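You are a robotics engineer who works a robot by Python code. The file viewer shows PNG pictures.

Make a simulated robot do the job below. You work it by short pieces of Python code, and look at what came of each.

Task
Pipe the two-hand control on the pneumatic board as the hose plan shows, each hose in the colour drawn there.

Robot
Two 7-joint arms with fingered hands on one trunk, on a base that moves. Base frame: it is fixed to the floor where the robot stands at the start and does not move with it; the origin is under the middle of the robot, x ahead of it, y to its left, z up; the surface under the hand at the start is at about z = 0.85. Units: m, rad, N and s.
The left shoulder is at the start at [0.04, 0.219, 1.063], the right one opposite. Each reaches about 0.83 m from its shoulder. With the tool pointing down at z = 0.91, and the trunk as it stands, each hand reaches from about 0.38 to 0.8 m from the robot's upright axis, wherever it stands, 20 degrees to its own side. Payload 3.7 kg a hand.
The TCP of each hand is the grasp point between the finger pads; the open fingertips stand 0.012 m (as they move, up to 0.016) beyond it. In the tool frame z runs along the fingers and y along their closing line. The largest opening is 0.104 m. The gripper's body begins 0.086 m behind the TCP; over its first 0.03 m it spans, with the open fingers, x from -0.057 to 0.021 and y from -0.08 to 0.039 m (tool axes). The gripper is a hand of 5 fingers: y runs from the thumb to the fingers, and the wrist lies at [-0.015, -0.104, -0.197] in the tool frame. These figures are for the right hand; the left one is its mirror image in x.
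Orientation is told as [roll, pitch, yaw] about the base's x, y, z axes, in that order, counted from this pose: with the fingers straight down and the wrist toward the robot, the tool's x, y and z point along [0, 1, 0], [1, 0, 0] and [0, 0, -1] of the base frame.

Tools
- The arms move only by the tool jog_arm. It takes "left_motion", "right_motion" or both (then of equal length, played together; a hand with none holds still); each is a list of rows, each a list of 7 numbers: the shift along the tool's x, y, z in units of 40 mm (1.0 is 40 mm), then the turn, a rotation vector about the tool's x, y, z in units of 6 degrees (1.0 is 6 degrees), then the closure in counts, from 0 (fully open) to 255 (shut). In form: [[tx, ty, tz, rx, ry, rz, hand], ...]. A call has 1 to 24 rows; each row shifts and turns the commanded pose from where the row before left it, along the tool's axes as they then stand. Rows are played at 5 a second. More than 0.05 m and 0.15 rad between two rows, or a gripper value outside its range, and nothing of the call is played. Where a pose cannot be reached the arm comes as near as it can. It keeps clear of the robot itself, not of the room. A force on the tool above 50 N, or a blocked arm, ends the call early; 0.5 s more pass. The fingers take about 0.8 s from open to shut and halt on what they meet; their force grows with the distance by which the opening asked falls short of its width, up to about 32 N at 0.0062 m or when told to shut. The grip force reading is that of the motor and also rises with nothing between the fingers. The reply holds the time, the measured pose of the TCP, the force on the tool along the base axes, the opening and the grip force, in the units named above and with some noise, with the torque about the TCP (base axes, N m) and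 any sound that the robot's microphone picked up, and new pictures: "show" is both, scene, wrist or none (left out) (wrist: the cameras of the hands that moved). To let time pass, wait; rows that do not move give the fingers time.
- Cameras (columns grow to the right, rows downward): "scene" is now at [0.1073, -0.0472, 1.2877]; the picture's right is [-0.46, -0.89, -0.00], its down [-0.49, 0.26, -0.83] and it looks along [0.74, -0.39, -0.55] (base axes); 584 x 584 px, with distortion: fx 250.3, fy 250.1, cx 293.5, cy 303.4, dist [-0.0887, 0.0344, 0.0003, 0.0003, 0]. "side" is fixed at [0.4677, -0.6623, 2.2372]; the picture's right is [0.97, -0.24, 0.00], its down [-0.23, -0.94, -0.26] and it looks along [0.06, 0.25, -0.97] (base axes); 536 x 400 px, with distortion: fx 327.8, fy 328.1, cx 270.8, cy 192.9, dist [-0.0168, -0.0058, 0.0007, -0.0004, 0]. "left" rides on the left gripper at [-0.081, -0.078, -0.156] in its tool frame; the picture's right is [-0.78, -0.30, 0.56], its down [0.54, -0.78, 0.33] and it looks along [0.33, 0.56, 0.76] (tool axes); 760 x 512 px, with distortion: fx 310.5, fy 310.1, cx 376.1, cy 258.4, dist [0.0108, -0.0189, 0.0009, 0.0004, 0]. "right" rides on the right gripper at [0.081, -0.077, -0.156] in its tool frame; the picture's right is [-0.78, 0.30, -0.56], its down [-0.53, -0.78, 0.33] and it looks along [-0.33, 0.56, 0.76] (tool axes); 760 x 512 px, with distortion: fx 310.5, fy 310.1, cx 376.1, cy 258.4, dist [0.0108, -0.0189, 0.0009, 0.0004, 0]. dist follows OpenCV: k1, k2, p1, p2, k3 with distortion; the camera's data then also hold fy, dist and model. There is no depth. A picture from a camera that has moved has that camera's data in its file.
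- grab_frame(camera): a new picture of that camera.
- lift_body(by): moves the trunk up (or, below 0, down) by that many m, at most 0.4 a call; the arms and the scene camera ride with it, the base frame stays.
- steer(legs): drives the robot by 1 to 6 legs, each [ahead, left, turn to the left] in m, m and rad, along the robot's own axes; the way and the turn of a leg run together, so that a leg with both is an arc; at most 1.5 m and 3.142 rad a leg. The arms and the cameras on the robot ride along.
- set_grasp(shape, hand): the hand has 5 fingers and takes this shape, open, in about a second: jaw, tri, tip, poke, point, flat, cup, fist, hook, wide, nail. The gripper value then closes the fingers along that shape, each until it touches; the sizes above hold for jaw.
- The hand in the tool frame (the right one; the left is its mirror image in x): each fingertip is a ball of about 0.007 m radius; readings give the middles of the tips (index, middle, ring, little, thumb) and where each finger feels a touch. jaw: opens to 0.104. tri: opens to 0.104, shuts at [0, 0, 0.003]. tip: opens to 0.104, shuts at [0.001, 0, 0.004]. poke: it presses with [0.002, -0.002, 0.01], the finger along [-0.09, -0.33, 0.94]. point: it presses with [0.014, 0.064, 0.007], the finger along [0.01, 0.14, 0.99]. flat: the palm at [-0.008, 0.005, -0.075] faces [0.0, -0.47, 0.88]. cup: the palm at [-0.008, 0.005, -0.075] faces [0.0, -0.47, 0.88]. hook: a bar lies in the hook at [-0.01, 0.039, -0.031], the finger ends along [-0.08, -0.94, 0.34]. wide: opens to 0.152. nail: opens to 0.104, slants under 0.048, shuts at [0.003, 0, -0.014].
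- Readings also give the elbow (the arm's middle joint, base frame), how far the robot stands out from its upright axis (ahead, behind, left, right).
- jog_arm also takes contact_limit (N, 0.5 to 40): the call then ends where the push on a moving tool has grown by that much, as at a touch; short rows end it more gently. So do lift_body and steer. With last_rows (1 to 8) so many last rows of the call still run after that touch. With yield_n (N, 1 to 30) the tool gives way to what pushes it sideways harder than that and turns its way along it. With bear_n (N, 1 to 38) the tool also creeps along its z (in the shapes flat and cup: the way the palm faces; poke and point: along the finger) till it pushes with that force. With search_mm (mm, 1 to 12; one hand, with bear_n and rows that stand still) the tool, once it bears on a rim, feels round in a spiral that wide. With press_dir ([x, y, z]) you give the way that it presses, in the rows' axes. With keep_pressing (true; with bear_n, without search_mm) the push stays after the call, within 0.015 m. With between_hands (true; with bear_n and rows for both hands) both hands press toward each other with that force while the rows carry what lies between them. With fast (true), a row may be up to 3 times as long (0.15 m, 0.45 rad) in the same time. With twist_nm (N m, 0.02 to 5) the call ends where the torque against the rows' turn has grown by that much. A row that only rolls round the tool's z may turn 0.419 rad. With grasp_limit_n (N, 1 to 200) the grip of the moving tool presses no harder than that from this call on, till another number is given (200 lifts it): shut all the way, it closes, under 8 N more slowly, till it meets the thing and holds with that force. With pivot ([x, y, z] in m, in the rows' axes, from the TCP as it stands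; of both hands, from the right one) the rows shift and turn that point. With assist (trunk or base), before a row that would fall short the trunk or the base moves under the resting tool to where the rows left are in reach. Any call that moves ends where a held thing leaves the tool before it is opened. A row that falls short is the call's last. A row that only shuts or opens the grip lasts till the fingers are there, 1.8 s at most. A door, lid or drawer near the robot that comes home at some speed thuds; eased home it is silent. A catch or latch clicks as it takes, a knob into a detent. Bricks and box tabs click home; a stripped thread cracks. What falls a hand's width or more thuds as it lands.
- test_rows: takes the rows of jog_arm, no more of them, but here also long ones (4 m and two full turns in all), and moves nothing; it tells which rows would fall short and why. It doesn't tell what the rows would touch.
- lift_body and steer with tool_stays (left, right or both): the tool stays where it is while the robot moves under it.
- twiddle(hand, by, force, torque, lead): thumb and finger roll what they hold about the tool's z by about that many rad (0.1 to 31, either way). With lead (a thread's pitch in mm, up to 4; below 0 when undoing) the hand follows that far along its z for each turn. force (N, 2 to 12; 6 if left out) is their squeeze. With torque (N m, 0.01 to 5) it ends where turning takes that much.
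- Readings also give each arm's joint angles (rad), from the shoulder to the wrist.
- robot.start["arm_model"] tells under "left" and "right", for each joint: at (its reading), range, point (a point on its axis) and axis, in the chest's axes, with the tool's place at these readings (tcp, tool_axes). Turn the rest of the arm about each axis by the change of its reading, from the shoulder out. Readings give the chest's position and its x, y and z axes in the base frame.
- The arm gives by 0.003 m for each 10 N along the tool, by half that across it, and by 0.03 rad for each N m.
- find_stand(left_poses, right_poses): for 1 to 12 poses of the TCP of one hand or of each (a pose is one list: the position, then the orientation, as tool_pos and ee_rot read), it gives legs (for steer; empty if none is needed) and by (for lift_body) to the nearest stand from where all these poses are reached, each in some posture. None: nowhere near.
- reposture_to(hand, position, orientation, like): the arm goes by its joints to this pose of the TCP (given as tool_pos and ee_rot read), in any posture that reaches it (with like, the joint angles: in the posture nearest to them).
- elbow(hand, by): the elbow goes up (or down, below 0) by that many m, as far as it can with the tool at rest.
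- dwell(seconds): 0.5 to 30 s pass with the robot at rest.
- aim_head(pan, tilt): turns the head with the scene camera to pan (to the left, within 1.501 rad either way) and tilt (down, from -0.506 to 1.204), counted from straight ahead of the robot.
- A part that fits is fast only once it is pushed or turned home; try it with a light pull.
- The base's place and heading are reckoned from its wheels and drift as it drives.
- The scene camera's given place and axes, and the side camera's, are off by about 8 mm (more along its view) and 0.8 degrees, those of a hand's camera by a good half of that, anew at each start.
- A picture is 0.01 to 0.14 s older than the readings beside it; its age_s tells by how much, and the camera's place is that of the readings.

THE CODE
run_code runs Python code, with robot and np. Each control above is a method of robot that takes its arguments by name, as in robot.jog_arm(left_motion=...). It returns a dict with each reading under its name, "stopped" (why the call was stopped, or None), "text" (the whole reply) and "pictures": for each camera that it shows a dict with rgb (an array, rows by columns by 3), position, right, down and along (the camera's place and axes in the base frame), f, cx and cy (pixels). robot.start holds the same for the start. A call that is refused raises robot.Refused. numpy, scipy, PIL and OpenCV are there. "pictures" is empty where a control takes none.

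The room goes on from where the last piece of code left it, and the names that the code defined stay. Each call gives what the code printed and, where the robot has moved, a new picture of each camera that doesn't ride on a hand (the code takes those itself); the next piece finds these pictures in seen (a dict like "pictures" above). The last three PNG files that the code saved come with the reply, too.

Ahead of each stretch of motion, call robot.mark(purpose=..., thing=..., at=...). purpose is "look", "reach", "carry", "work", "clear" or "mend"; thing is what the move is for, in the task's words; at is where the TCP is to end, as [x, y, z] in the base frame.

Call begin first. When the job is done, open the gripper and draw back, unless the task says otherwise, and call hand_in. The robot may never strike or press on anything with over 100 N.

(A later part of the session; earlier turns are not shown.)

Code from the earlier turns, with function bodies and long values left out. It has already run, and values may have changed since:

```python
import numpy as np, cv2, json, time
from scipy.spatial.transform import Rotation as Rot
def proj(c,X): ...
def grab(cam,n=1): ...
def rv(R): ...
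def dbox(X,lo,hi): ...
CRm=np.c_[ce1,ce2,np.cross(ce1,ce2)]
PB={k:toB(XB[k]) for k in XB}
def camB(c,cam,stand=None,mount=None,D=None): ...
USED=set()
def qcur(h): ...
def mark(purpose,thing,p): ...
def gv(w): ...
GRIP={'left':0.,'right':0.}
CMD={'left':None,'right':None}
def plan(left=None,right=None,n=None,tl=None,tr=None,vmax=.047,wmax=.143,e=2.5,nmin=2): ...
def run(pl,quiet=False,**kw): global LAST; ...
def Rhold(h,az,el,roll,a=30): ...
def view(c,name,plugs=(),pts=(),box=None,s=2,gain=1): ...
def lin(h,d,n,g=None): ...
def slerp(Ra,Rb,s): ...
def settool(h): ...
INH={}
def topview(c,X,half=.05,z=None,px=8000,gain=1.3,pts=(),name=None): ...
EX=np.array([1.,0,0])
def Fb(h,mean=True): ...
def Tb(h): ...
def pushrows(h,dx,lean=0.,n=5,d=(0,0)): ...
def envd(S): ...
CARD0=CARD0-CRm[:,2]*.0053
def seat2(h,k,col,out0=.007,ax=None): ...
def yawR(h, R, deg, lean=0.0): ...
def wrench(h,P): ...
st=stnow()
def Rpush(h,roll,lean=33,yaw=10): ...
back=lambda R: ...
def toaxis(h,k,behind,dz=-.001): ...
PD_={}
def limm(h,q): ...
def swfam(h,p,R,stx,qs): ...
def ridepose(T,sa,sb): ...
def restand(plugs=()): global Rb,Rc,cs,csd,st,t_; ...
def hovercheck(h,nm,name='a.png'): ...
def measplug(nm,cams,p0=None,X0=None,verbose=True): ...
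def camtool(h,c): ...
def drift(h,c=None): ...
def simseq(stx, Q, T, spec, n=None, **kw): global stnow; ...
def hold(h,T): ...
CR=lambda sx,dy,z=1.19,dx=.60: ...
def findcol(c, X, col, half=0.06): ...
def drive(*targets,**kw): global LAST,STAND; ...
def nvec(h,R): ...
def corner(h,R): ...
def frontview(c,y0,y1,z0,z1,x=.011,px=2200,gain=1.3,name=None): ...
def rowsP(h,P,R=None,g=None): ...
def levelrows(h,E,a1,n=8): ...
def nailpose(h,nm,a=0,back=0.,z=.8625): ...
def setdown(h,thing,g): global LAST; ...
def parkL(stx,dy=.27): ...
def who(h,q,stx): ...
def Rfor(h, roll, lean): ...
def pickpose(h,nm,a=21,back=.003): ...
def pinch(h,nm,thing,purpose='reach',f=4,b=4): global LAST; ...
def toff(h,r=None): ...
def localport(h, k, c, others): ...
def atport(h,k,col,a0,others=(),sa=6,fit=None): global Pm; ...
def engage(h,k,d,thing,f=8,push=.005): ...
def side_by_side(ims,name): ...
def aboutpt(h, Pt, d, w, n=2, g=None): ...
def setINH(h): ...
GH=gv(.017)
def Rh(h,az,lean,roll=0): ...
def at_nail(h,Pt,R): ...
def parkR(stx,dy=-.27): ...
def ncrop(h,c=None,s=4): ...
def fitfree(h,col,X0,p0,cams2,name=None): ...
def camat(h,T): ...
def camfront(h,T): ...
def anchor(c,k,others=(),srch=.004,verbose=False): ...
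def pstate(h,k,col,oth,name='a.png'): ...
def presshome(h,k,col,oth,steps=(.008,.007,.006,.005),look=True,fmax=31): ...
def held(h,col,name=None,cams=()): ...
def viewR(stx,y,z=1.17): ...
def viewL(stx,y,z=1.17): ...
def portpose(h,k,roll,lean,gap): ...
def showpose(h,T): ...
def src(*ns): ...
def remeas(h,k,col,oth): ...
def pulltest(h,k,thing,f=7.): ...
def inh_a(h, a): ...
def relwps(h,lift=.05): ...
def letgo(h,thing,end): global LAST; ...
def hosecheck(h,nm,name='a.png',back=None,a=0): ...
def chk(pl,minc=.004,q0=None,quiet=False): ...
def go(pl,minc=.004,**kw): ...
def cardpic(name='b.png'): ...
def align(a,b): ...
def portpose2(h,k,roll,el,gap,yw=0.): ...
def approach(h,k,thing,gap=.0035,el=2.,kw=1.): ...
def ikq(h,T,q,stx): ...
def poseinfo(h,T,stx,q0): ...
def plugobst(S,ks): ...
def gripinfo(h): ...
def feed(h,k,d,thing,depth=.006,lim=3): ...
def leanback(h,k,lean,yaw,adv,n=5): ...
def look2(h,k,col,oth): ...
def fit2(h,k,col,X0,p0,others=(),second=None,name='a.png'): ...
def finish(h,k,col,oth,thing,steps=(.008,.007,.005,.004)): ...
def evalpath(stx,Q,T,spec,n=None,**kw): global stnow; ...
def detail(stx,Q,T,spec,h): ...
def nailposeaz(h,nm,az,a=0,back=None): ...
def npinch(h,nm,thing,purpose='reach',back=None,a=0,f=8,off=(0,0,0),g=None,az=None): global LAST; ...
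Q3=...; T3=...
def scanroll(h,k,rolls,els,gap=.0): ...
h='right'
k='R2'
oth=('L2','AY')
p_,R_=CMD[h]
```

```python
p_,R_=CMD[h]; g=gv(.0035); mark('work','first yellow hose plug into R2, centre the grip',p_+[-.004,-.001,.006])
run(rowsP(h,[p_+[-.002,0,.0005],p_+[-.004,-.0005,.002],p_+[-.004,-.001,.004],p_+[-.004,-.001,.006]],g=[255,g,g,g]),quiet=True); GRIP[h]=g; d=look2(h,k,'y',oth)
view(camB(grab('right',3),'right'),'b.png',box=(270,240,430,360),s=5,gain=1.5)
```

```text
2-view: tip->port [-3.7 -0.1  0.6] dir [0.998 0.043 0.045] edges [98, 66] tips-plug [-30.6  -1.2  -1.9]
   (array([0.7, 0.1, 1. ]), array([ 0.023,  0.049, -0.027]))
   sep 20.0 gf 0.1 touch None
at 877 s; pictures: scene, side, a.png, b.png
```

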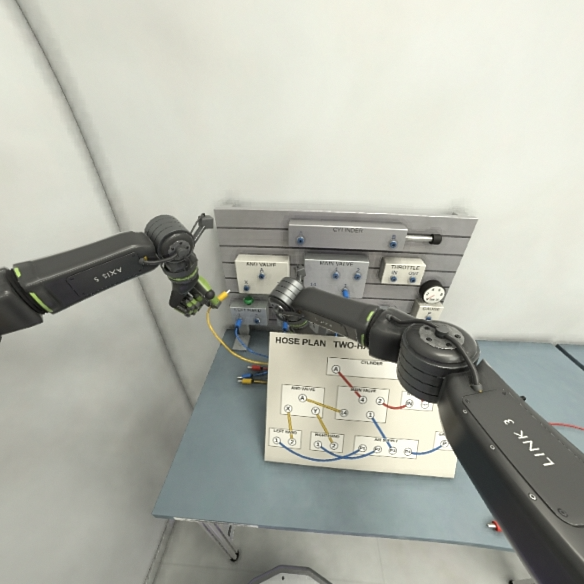

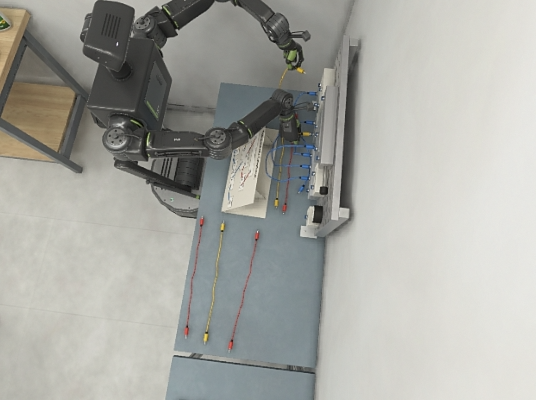

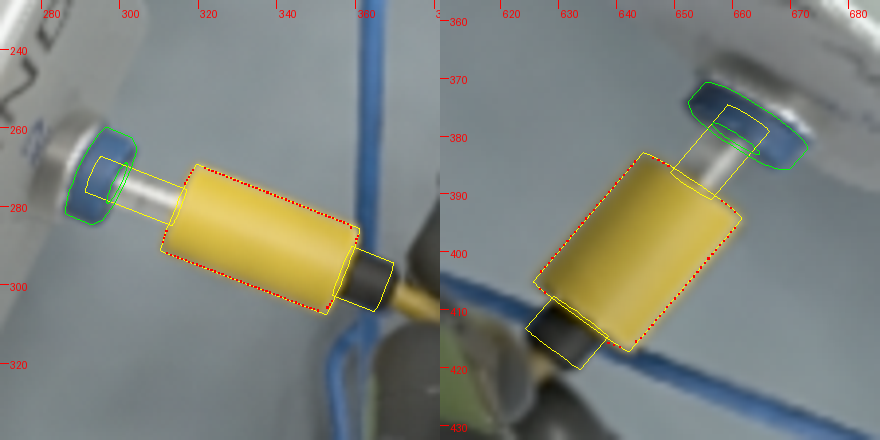

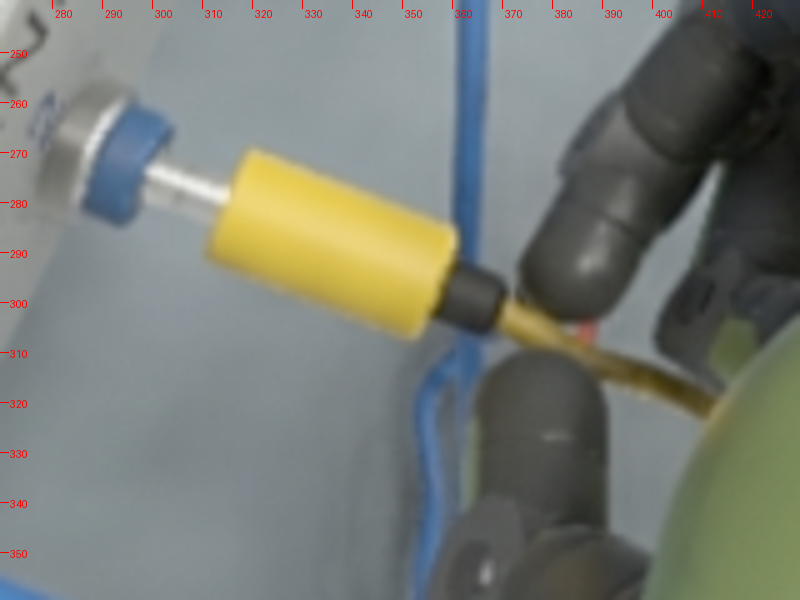

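```python
p_,R_=CMD[h]; mark('work','first yellow hose plug into R2',p_+EX*.02)
run(rowsP(h,[p_+[.0008,0,0],p_+[.0008,0,0],p_+[.002,.0012,.0012],p_+[.0045,.0018,.0016]],g=[g,255,255,255]),quiet=True,grasp_limit_n=24); GRIP[h]=255; d=look2(h,k,'y',oth)
```

```text
2-view: tip->port [-5.1 -0.3 -0.1] dir [ 0.999 -0.03  -0.011] edges [98, 64] tips-plug [-30.4  -0.4   0.3]
   (array([-4.5, -0.4,  0.5]), array([-0.   ,  0.009, -0.003]))
   sep 9.5 gf 24.3 touch [[0.0078, 0.0008, -0.0112], None, None, None, None]
at 879 s; pictures: scene, side, a.png
```

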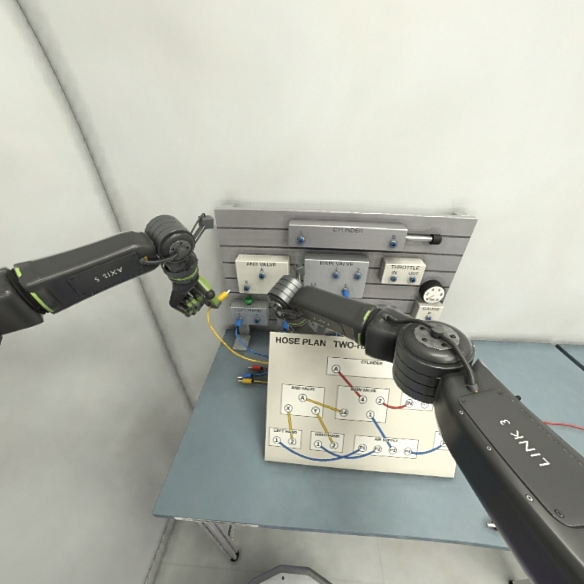

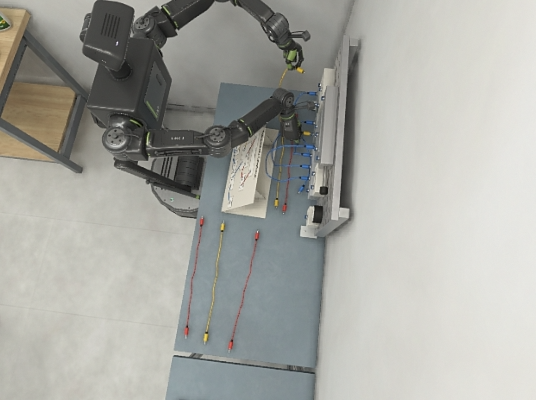

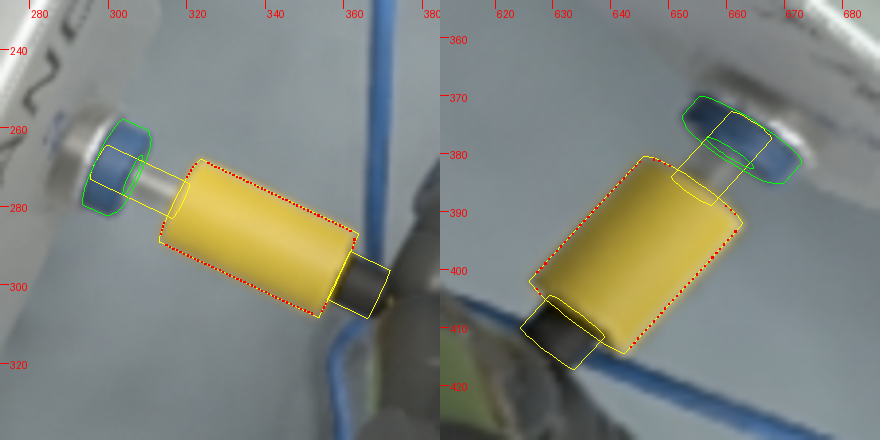

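```python
finish(h,k,'y',oth,'first yellow hose plug',steps=(.007,.007,.005,.004)); print(camfront(h,CMD[h]))
```

```text
step 0 [0.1 0.2] [-11.    0.3  -1.5] [-0.014 -0.124 -0.038] NO TOUCH []
   2-view: tip->port [-8.3 -0.4 -0.2] dir [ 1.    -0.007  0.001] edges [97, 67] tips-plug [-28.6  -2.1   1.3]
 step 1 [ 0.7 -2. ] [-16.1  -1.7   1.6] [-0.003  0.025  0.019] NO TOUCH ['heard: snap']
   2-view: tip->port [-12.4  -0.2   0. ] dir [1.    0.    0.021] edges [97, 63] tips-plug [-28.4  -1.5   1. ]
   (array([-16.1,  -1.7,   1.6]), array([-0.003,  0.025,  0.019]))
   sep 9.5 gf 24.2 touch [[0.0079, 0.0016, -0.0119], None, None, None, None]
   pull [7.8 1.1 0.3] []
   2-view: tip->port [-12.3  -0.2   0.3] dir [1.    0.014 0.024] edges [98, 63] tips-plug [-32.3  -1.    1.1]
   (array([7.8, 1.1, 0.3]), array([-0.025,  0.028, -0.047]))
   sep 9.5 gf 24.1 touch None
R2 HOLDS
[-0.026  0.088  1.161]
at 882 s; pictures: scene, side, a.png
```

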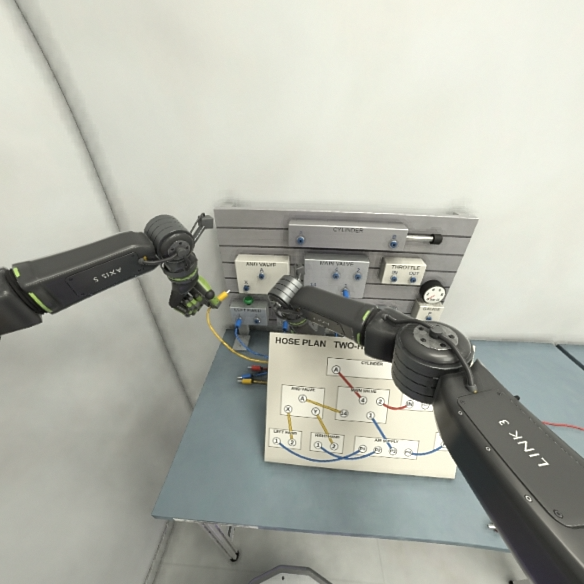

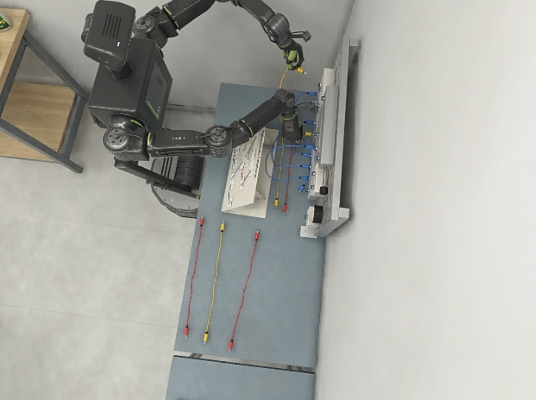

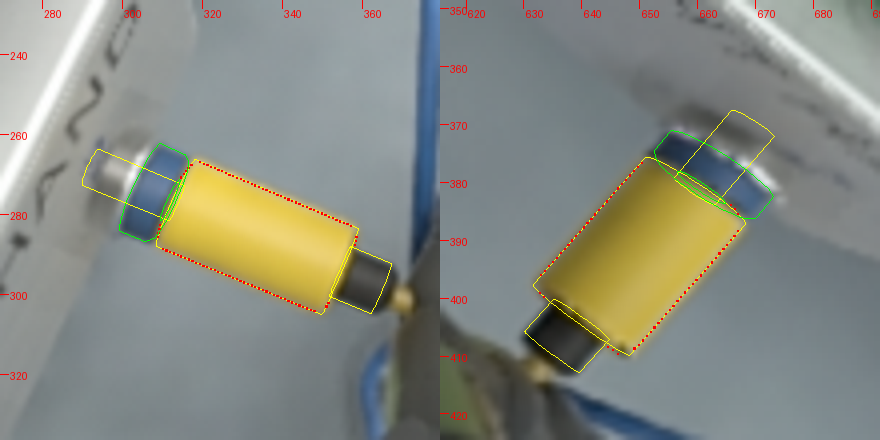

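```python
SH=.0315
TV=viewR(st,-.13,1.23); letgo('right','first yellow hose at R2',TV[0])
h='left'; k='AY'; oth=('AA','AX','M14'); held(h,'y'); Tp=portpose2(h,k,32,5,.018); showpose(h,Tp); cv_=camat('right',TV); print(proj(cv_,PB[k]))
pL,RL=CMD['left']; pR,RR=CMD['right']
pl=plan(right=relwps('right')+[(np.array([-.095,.0,1.16]),slerp(RR,TV[1],.4),GH),TV+(GH,)],left=[(pL+[0,0,.002],RL,255),(Tp[0]+[-.012,.03,.008],Tp[1],255),Tp+(255,)],tl=[.4,.82,1],n=17)
mark('carry','first yellow hose plug to AY',Tp[0]); go(pl); view(camB(grab('right',2),'right'),'b.png',s=1.3,gain=1.4); d=remeas(h,k,'y',oth); print(INH[h])
```

```text
plug in tool [-31.7  -8.6  -1.3] a 6.1 yaw -15.8 boot end - pads [-6.6 -0.4  7.6] [113]
   camera [-0.009  0.174  1.26 ] at engagement x 0.014 plug dir [ 0.996 -0.     0.087]
[[ 67.928 400.811]]
rows 17
left card 0.047 gus 0.148 board -0.008 table 0.218 wall 0.072 other 0.104 chest 0.119 -err -0.000 lim 0.278
right card 0.027 gus 0.066 board 0.009 table 0.109 wall 0.116 other 0.104 chest 0.086 -err -0.000 lim 0.286
Traceback (most recent call last):
  File "code353", line 6, in <module>
    mark('carry','first yellow hose plug to AY',Tp[0]); go(pl); view(camB(grab('right',2),'right'),'b.png',s=1.3,gain=1.4); d=remeas(h,k,'y',oth); print(INH[h])
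                                                        ~~^^^^
  File "code297", line 13, in go
    if not chk(pl,minc): raise RuntimeError('path not clear - not run')
                         ^^^^^^^^^^^^^^^^^^^^^^^^^^^^^^^^^^^^^^^^^^^^^^
RuntimeError: path not clear - not run
at 883 s; pictures: scene, side
```

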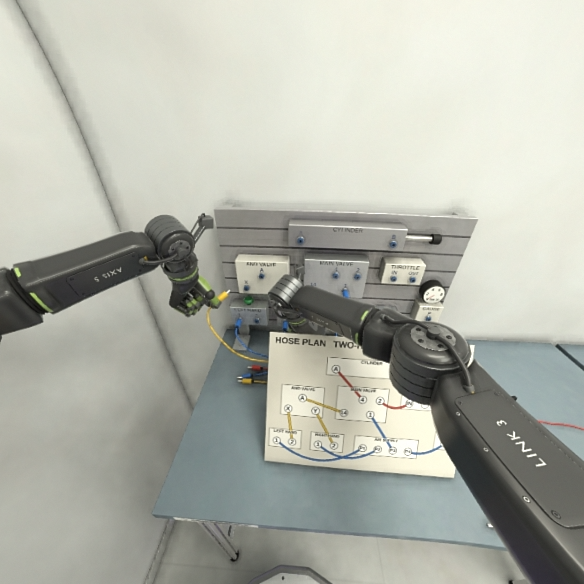

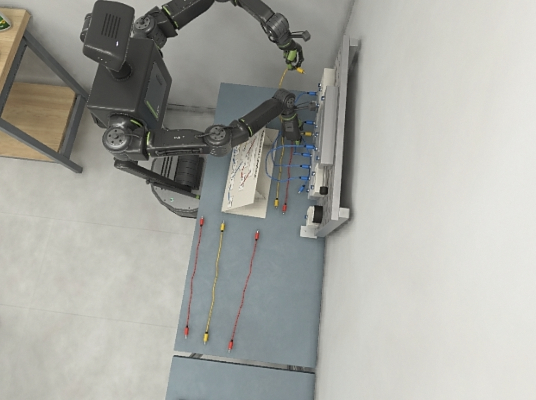

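```python
BLK=[((.075,-.089),(1.076,1.187)),((.254,.115),(1.076,1.177)),((.005,-.203),(.962,1.028)),((.114,-.163),(1.22,1.274)),((-.13,-.235),(1.125,1.205)),((-.254,-.322),(1.0,1.13)),((.29,.185),(.962,1.05)),((.15,.045),(.962,1.05)),((-.163,-.29),(1.23,1.265))]
PORTS=['AA','AX','AY','CA','CB','GP','L1','L2','M1','M14','M2','M4','P1','P2','P3','P4','R1','R2','TI','TO']
def envd(S):
    X=S[:,:3]; r=S[:,3]; Y=(X-CARD0)@CRm; sn=np.sign(CRm[0,2])
    b=min((dbox(X,[.010,y[1],z[0]],[.1,y[0],z[1]])-r).min() for y,z in BLK); b=min(b,(dbox(X,[.045,-.345,.85],[.1,.305,1.3])-r).min())
    Pp=np.array([PB[k_] for k_ in PORTS]); x0=np.array([-.026 if k_ in USED else .002 for k_ in PORTS])
    dx=np.maximum(0,x0[None]-X[:,:1]); dr=np.maximum(0,np.linalg.norm(X[:,None,1:]-Pp[None,:,1:],axis=2)-.007); b=min(b,(np.hypot(dx,dr)-r[:,None]).min())
    return dict(card=(dbox(Y,[0,0,min(0,.004*sn)],[.419,.301,max(0,.004*sn)])-r).min(),
      gus=min((dbox(X,[-.3,-.23,.85],[-.17,-.2,.97])-r).min(),(dbox(X,[-.3,.05,.85],[-.17,.08,.97])-r).min()),
      board=b,table=(dbox(X,[-.45,-2,.82],[.12,.345,.85])-r).min(), wall=min((.62-X[:,1]-r).min(),(.115-X[:,0]-r).min()))
Tp=portpose2(h,k,32,7,.02); showpose(h,Tp)
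pl=plan(right=relwps('right')+[(np.array([-.095,.0,1.16]),slerp(RR,TV[1],.4),GH),TV+(GH,)],left=[(pL+[0,0,.002],RL,255),(Tp[0]+[-.012,.03,.008],Tp[1],255),Tp+(255,)],tl=[.4,.82,1],n=17); chk(pl)
```

```text
camera [-0.016  0.174  1.26 ] at engagement x 0.009 plug dir [ 0.993 -0.     0.122]
rows 17
left card 0.044 gus 0.146 board 0.037 table 0.216 wall 0.072 other 0.104 chest 0.123 -err -0.000 lim 0.306
right card 0.027 gus 0.066 board 0.007 table 0.109 wall 0.116 other 0.104 chest 0.086 -err -0.000 lim 0.286
at 883 s; pictures: none, as the robot has not moved
```

```python
mark('carry','first yellow hose plug to AY',Tp[0]); go(pl,quiet=True); view(camB(grab('right',2),'right'),'b.png',s=1.3,gain=1.4); d=remeas(h,k,'y',oth); print(INH[h])
```

```text
rows 17
left card 0.044 gus 0.146 board 0.037 table 0.216 wall 0.072 other 0.104 chest 0.123 -err -0.000 lim 0.306
right card 0.027 gus 0.066 board 0.007 table 0.109 wall 0.116 other 0.104 chest 0.086 -err -0.000 lim 0.286
   2-view: tip->port [18.3 -1.8 -8. ] dir [ 1.    -0.002  0.02 ] edges [111, 54] tips-plug [-31.8   2.1  -2.2]
(array([-0.035, -0.012, -0.005]), array([-0.955, -0.223,  0.195]))
at 888 s; pictures: scene, side, b.png, a.png
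```

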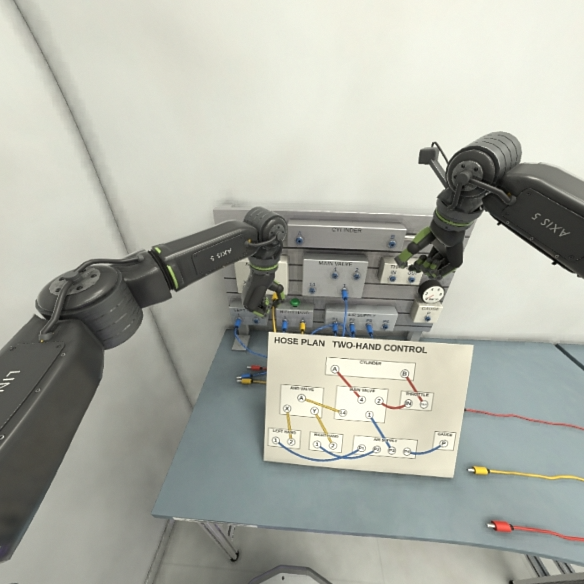

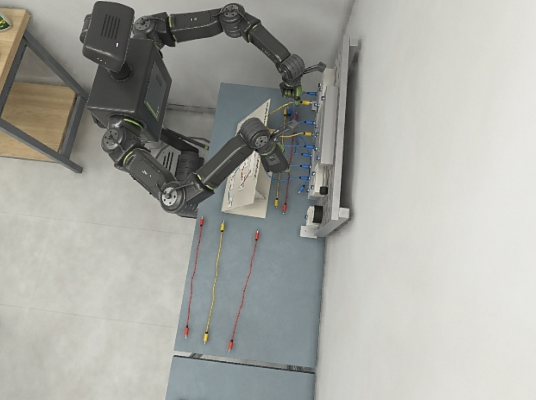

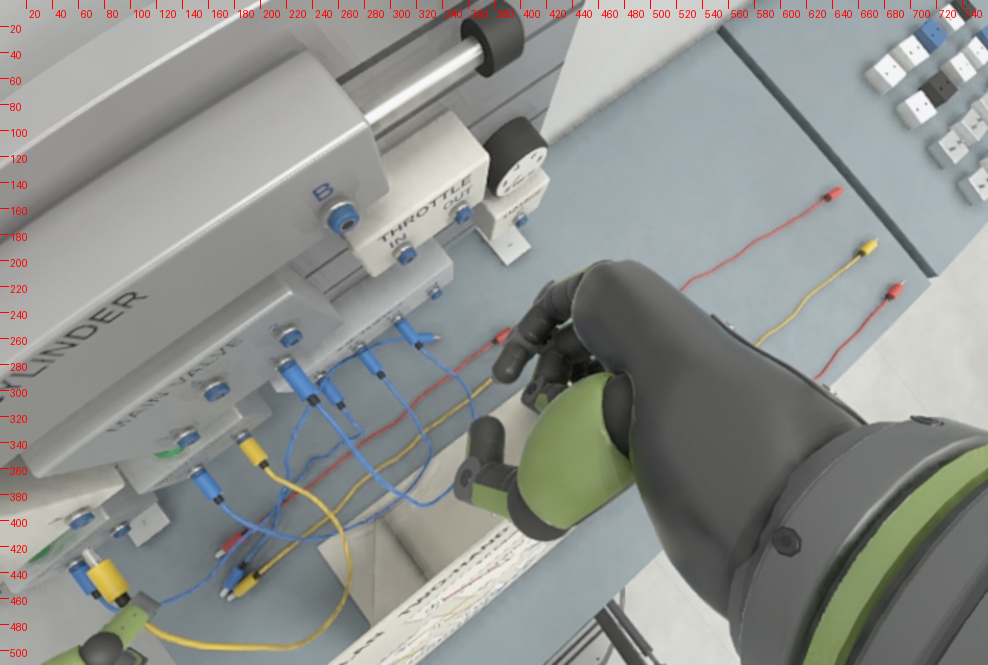

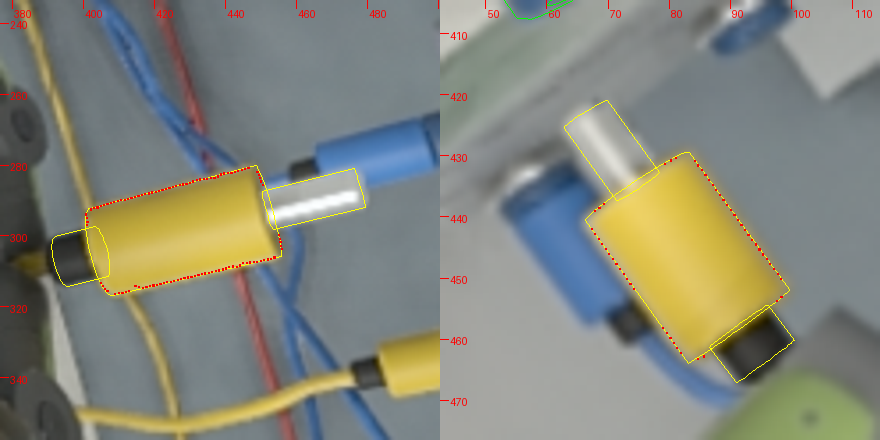

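```python
approach(h,k,'first yellow hose plug to AY',el=4); d=remeas(h,k,'y',oth); print(Fb(h),camfront(h,CMD[h]))
```

```text
camera [-0.012  0.174  1.257] at engagement x -0.003 plug dir [0.998 0.    0.07 ]
rows 3
left card 0.048 gus 0.146 board 0.033 table 0.210 wall 0.103 other 0.196 chest 0.124 -err -0.000 lim 0.336
   2-view: tip->port [4.8 0.2 1. ] dir [0.997 0.003 0.072] edges [114, 58] tips-plug [-30.8   0.9  -2.7]
[-0.5 -0.4 -0.4] [-0.012  0.173  1.257]
at 889 s; pictures: scene, side, a.png
```

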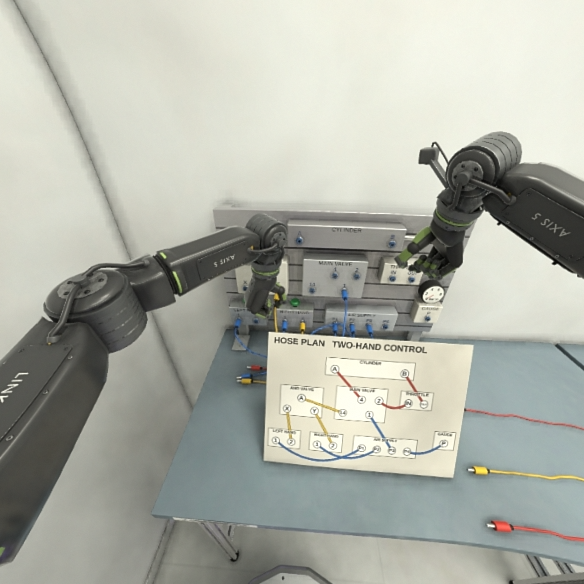

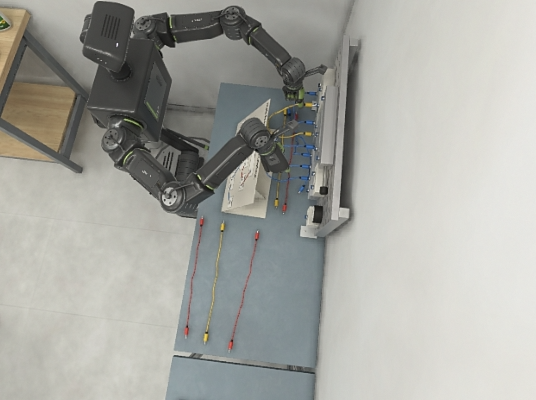

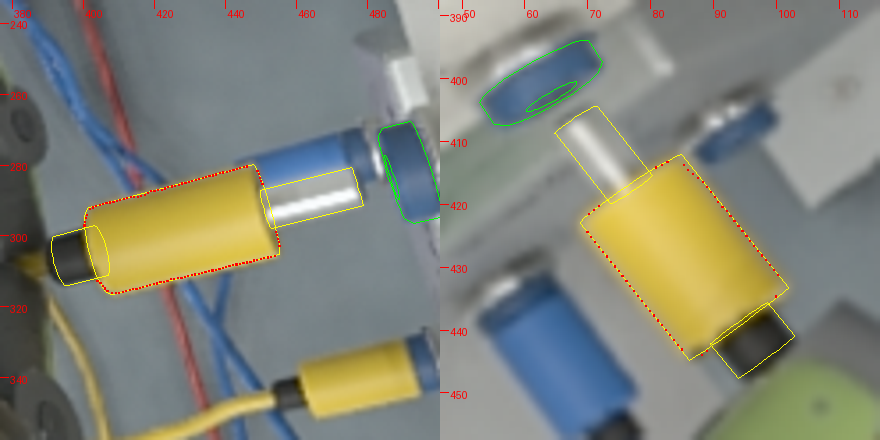

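```python
feed(h,k,d,'first yellow hose plug into AY'); print(Fb(h)); d=remeas(h,k,'y',oth); print(camfront(h,CMD[h]))
```

```text
STOPPED stopped in row 9 (left hand): the force on the tool changed by as much as was asked; the commanded pose now lies on the row's line, as far along as the tool got
  ! left joints allow a turn about the tool's z of: [3.84, -0.349]
  ! stopped in row 9 (left hand): the force on the tool changed by as much as was asked; the commanded pose now lies on the row's line, as far along as the tool got
l p [ -55.3  134.9 1078.8] F [-1.5  0.6 -0.5] T [ 0.   -0.01  0.  ] w 0.0000 gf 8 q [ 1.7   0.19 -1.6   0.9  -1.6   1.63 -0.57] sw 93 dev [-3.1 -0.8 -1.5] 0.2deg
[-1.5  0.6 -0.5]
   2-view: tip->port [-2.9 -0.1  0.4] dir [0.998 0.017 0.06 ] edges [114, 59] tips-plug [-30.8   0.9  -3. ]
[-0.004  0.173  1.258]
at 892 s; pictures: scene, side, a.png
```

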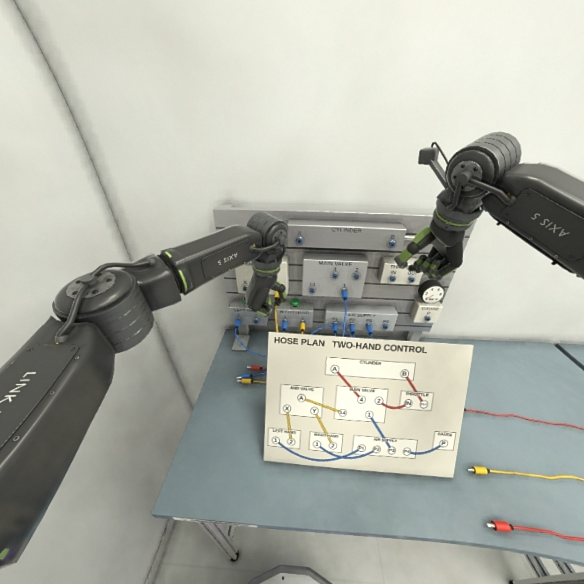

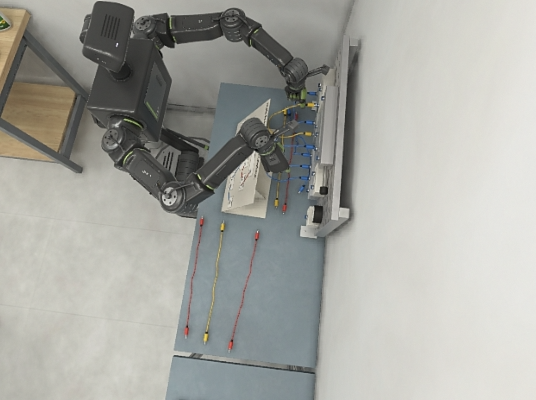

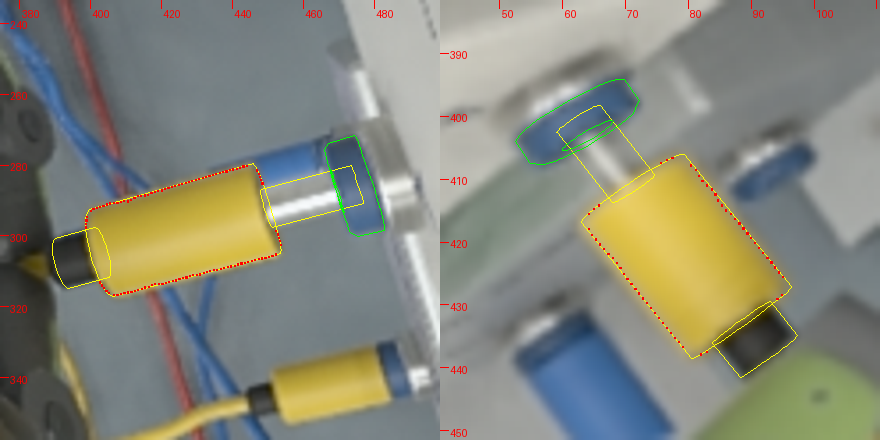

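```python
def leanback(h,k,lean,yaw,adv,n=4,f=1.):
    B=fit2.X-fit2.p*.021; p,R=CMD[h]; w=rv(yawR(h,R,yaw,lean)@R.T); S=np.linspace(0,1,n+1)[1:]; Qs=[Rot.from_rotvec(w*s).as_matrix() for s in S]
    return rowsP(h,[B+np.r_[adv*s,(PB[k]-B)[1:]*f*min(1,1.4*s)]+Q@(p-B) for s,Q in zip(S,Qs)],[Q@R for Q in Qs])
mark('work','first yellow hose plug into AY',CMD[h][0]+EX*.02)
pl=leanback(h,k,3,0,.006); go(pl,quiet=True,grasp_limit_n=24); d=look2(h,k,'y',oth); print(camfront(h,CMD[h]))
```

```text
rows 4
left card 0.060 gus 0.150 board 0.026 table 0.212 wall 0.096 other 0.193 chest 0.121 -err -0.000 lim 0.379
   2-view: tip->port [-6.5 -0.5  1.2] dir [ 0.998 -0.033 -0.048] edges [107, 59] tips-plug [-29.5  -0.4  -1.6]
   (array([-6. , -1. , -0.4]), array([-0.017, -0.034,  0.046]))
   sep 7.6 gf 24.2 touch None
[-0.006  0.174  1.262]
at 893 s; pictures: scene, side, a.png
```

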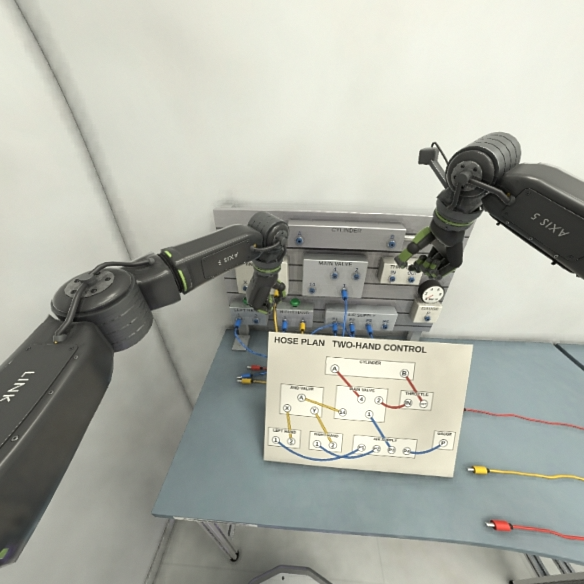

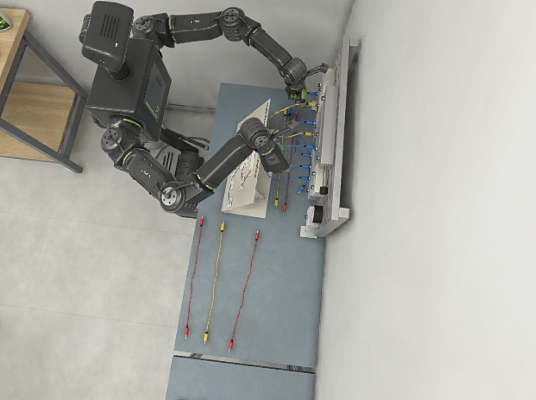

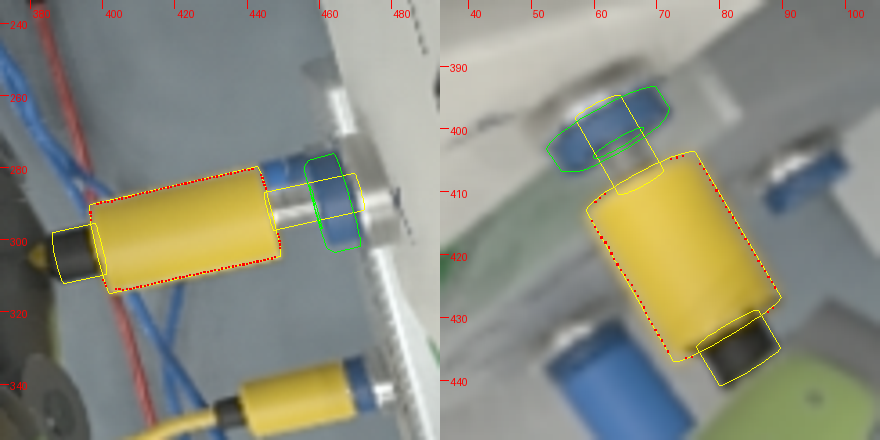

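```python
finish(h,k,'y',oth,'first yellow hose plug',steps=(.007,.007,.005,.004))
```

```text
step 0 [-0.8 -0.6] [-11.4   0.2  -0.1] [-0.014 -0.014  0.011] NO TOUCH []
   2-view: tip->port [-9.  -0.1  0.2] dir [ 1.    -0.001  0.004] edges [104, 61] tips-plug [-28.6  -0.   -2.6]
 step 1 [-0.2 -0.3] [-14.9  -0.   -0.2] [-0.042 -0.069 -0.004] NO TOUCH ['heard: snap']
   2-view: tip->port [-12.3  -0.2  -0.1] dir [1.    0.001 0.02 ] edges [109, 61] tips-plug [-27.7  -0.6  -2.9]
   (array([-14.9,  -0. ,  -0.2]), array([-0.042, -0.069, -0.004]))
   sep 6.4 gf 23.3 touch None
   pull [ 3.3 -0.8  0.3] []
   2-view: tip->port [-12.7  -0.1   0.2] dir [ 1.    -0.005  0.011] edges [109, 59] tips-plug [-33.   -0.8  -3.9]
   (array([ 3.3, -0.8,  0.3]), array([-0.017,  0.05 ,  0.017]))
   sep 5.8 gf 24.0 touch None
at 896 s; pictures: scene, side, a.png
```

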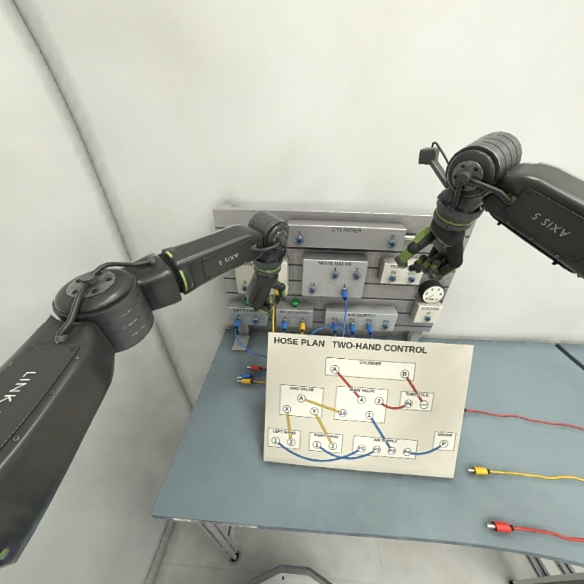

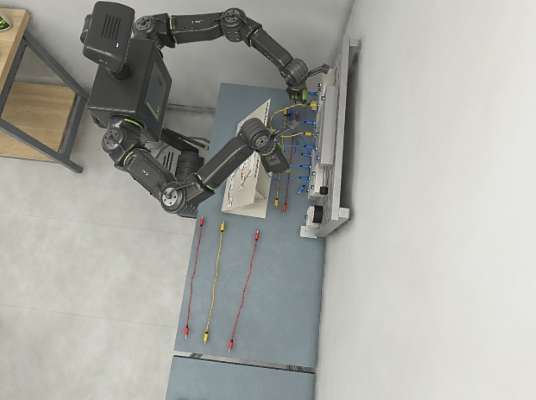

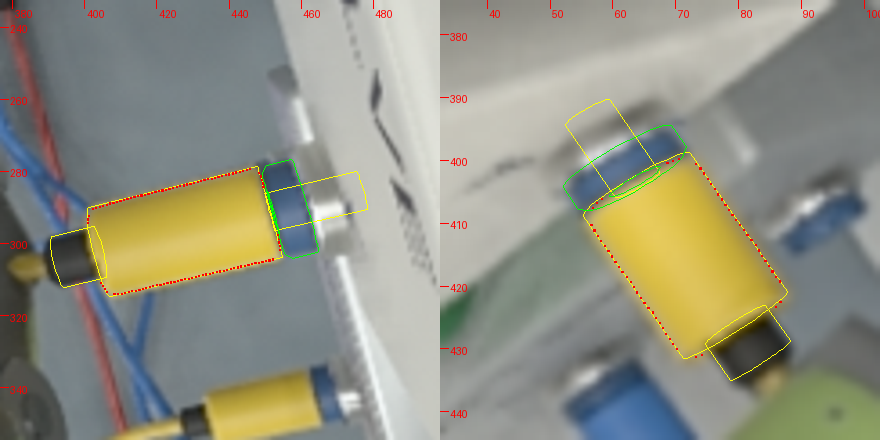

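```python
def morepull(h,k,col,oth,s=.002):
    mark('work','light pull at '+k,CMD[h][0]-EX*s); run(lin(h,[-s,0,0],2),quiet=True); d=look2(h,k,col,oth); F_,_=wrench(h,PB[k])
    if d[0]<-.0113 and F_[0]>4: USED.add(k); print(k,'HOLDS')
morepull(h,k,'y',oth)
cl=camB(grab('left',5),'left'); cr=camB(grab('right',6),'right'); cs=camB(grab('scene',5),'scene'); csd=camB(grab('side',5),'side')
X=np.array([-.095,.19,.857]); side_by_side([topview(c,X,.11,z=.856,px=2400,gain=1.4) for c in (cl,cr,cs)],'b.png')
```

```text
2-view: tip->port [-12.7  -0.2  -0.1] dir [ 1.    -0.002  0.026] edges [109, 59] tips-plug [-32.9  -1.2  -3.4]
   (array([5.5, 0.1, 1. ]), array([ 0.05,  0.1 , -0.04]))
   sep 6.5 gf 24.3 touch None
AY HOLDS
at 897 s; pictures: scene, side, a.png, b.png
```

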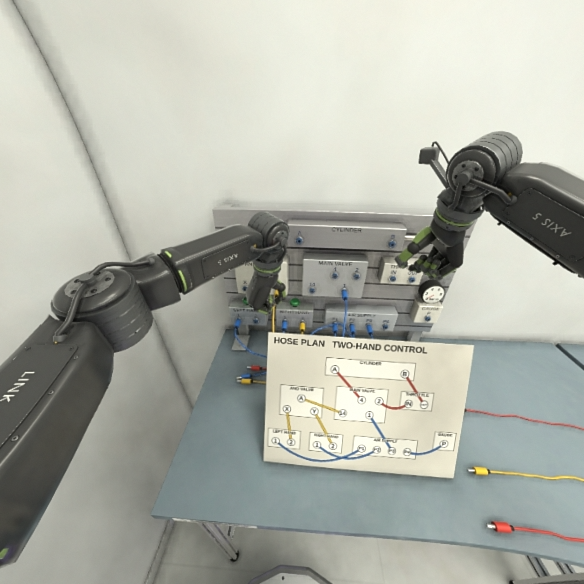

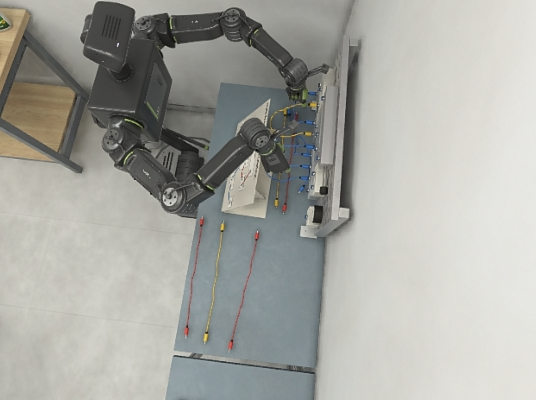

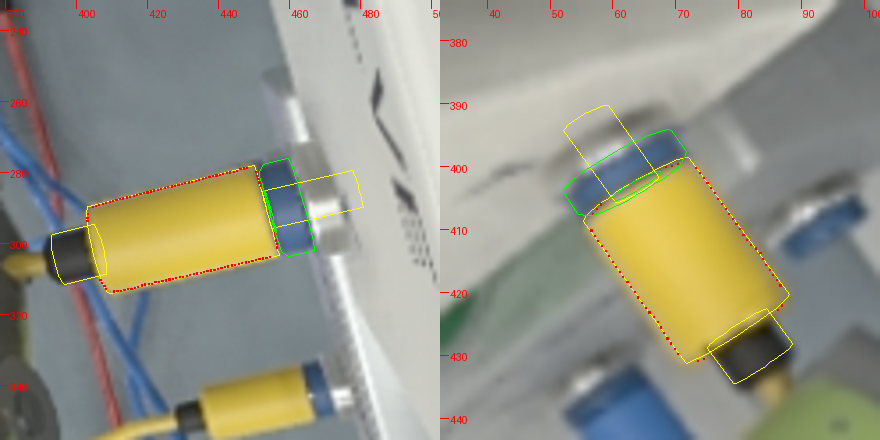

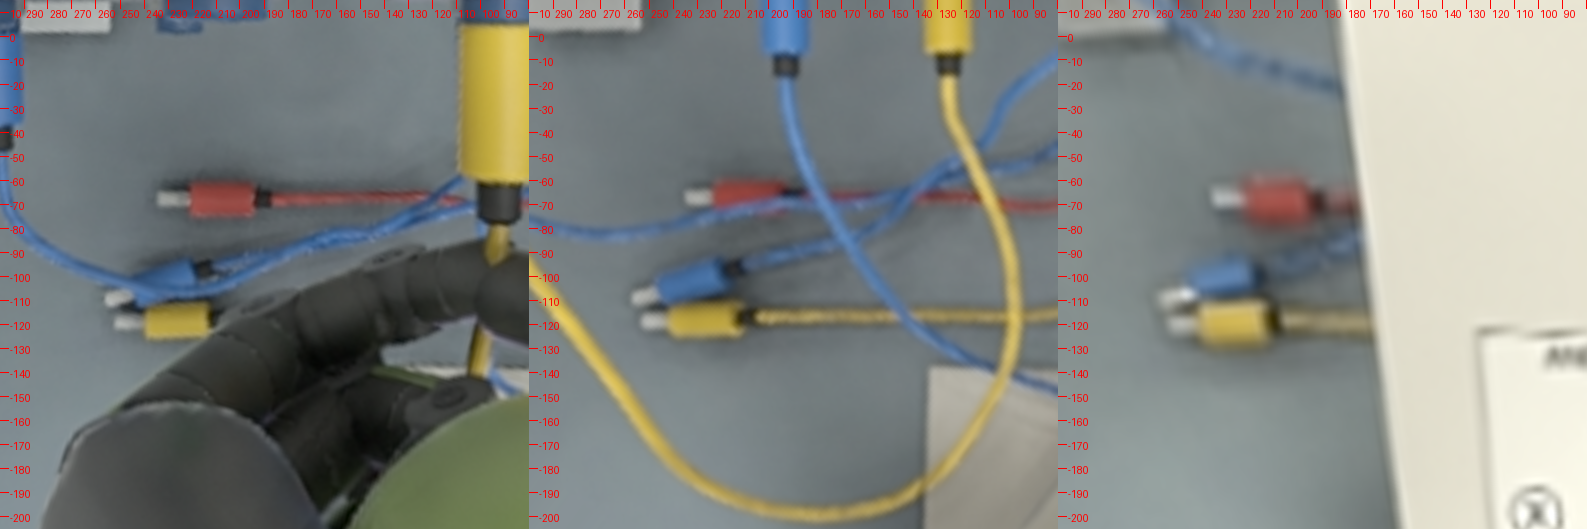

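```python
Q={x:qcur(x) for x in ('left','right')}; T={x:CMD[x] for x in Q}
WL=(np.array([st[0]+.555,st[1]+.30,1.22]),Rhold('left',-45,0,15,10))
Q0,T0=simseq(st,Q,T,dict(left=relwps('left')+[WL+(GH,)]))
for sy in (-.40,):
    stx=(-.695,sy,0.,st[3]); T1={x:ridepose(T0[x],st,stx) for x in T0}; print('---',sy)
    for nm,a,bk,lane in (('r3b',32,-.019,-.05),('y2b',38,-.019,-.117)):
        X=PB[nm]+PD_[nm]*-bk; R=Rh('right',90,a,0); G=at_nail('right',np.r_[X[:2],.8605],R); print(nm,G)
        Q1,T2=simseq(stx,Q0 if nm=='r3b' else Q3,T1 if nm=='r3b' else T3,dict(right=[(G+[0,-.14,.12],R,GH),(G+[0,-.04,.035],R,GH),(G+[0,0,.02],R,GH),(G,R,GH)]))
        for az,a2 in ((90,a),(75,20),(70,32)):
            R2=Rh('right',az,a2,0); E=at_nail('right',np.array([lane,-.80,.862]),R2)
            Q3,T3=simseq(stx,Q1,T2,dict(right=[(G+[0,-.05,.008],R,255),(np.array([lane,-.5,G[2]+.012]),slerp(R,R2,.3),255),(E,R2,255)]))
```

```text
rows 14
left card 0.066 gus 0.157 board 0.010 table 0.219 wall 0.065 other 0.200 chest 0.122 -err -0.000 lim 0.250
    {'l': ([1.99, 0.82, -1.58, 1.4, -1.69, 1.69, -1.75], 86)}
--- -0.4
r3b [-0.078 -0.242  0.851]
rows 17
right card 0.027 gus 0.052 board 0.059 table -0.011 wall 0.151 other 0.191 chest 0.069 -err -0.000 lim 0.291
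    {'r': ([1.14, -0.11, -1.6, 0.73, -2.32, 0.5, -1.75], 80)}
rows 15
right card 0.039 gus 0.058 board 0.079 table -0.008 wall 0.123 other 0.210 chest 0.074 -err -0.105 lim 0.190
    {'r': ([1.04, 0.99, -1.4, 1.07, -1.46, 0.46, -2.81], 96)}
rows 15
right card 0.039 gus 0.058 board 0.079 table -0.010 wall 0.124 other 0.210 chest 0.074 -err -0.000 lim 0.118
    {'r': ([1.16, 0.82, -1.56, 0.84, -1.38, 0.46, -2.88], 99)}
rows 15
right card 0.039 gus 0.058 board 0.080 table -0.009 wall 0.124 other 0.210 chest 0.074 -err -0.000 lim 0.023
    {'r': ([0.89, 0.79, -0.98, 0.81, -1.48, 0.55, -2.98], 76)}
y2b [-0.113 -0.221  0.852]
rows 20
right card -0.002 gus 0.017 board 0.086 table -0.010 wall 0.130 other 0.195 chest 0.059 -err -0.000 lim 0.103
    {'r': ([0.94, -0.06, -1.3, 0.92, -2.63, 0.58, -1.73], 58)}
rows 15
right card 0.011 gus 0.021 board 0.108 table -0.008 wall 0.186 other 0.215 chest 0.063 -err -0.080 lim 0.121
    {'r': ([0.54, 1.03, -0.7, 1.26, -1.59, 0.65, -2.88], 78)}
rows 15
right card 0.011 gus 0.021 board 0.108 table -0.010 wall 0.186 other 0.215 chest 0.063 -err -0.000 lim 0.234
    {'r': ([1.0, 1.05, -1.39, 1.25, -1.8, 0.46, -2.51], 97)}
rows 15
right card 0.011 gus 0.021 board 0.108 table -0.009 wall 0.186 other 0.215 chest 0.063 -err -0.000 lim 0.234
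    {'r': ([0.93, 1.07, -1.36, 1.22, -1.45, 0.32, -2.69], 99)}
at 897 s; pictures: none, as the robot has not moved
```

```python
letgo('left','first yellow hose at AY',WL[0]); go(plan(left=relwps('left')+[WL+(GH,)]),quiet=True)
mark('reach','red hose behind the card',np.array([-.078,-.242,.851])); drive((-.70,-.40,0.)); restand(); settool('left'); settool('right')
cl=camB(grab('left',4),'left'); view(cl,'a.png',s=1.5,gain=1.4)
for nm in ('r3b','y2b'): measplug(nm,[cl,csd])
```

```text
rows 14
left card 0.068 gus 0.158 board 0.008 table 0.219 wall 0.064 other 0.198 chest 0.121 -err -0.000 lim 0.252
stand [-0.696 -0.398  0.004  1.236] None []
  stand fit n 23 shift [-2.1 -0.  -0.3] rms 0.19
  st [-0.699 -0.398  0.004  1.236]
r3b [ -77.6 -227.5  857. ] az -95.1 moved 2.8
y2b [-114.1 -209.1  857. ] az -89.8 moved 2.4
at 906 s; pictures: scene, side, a.png
```

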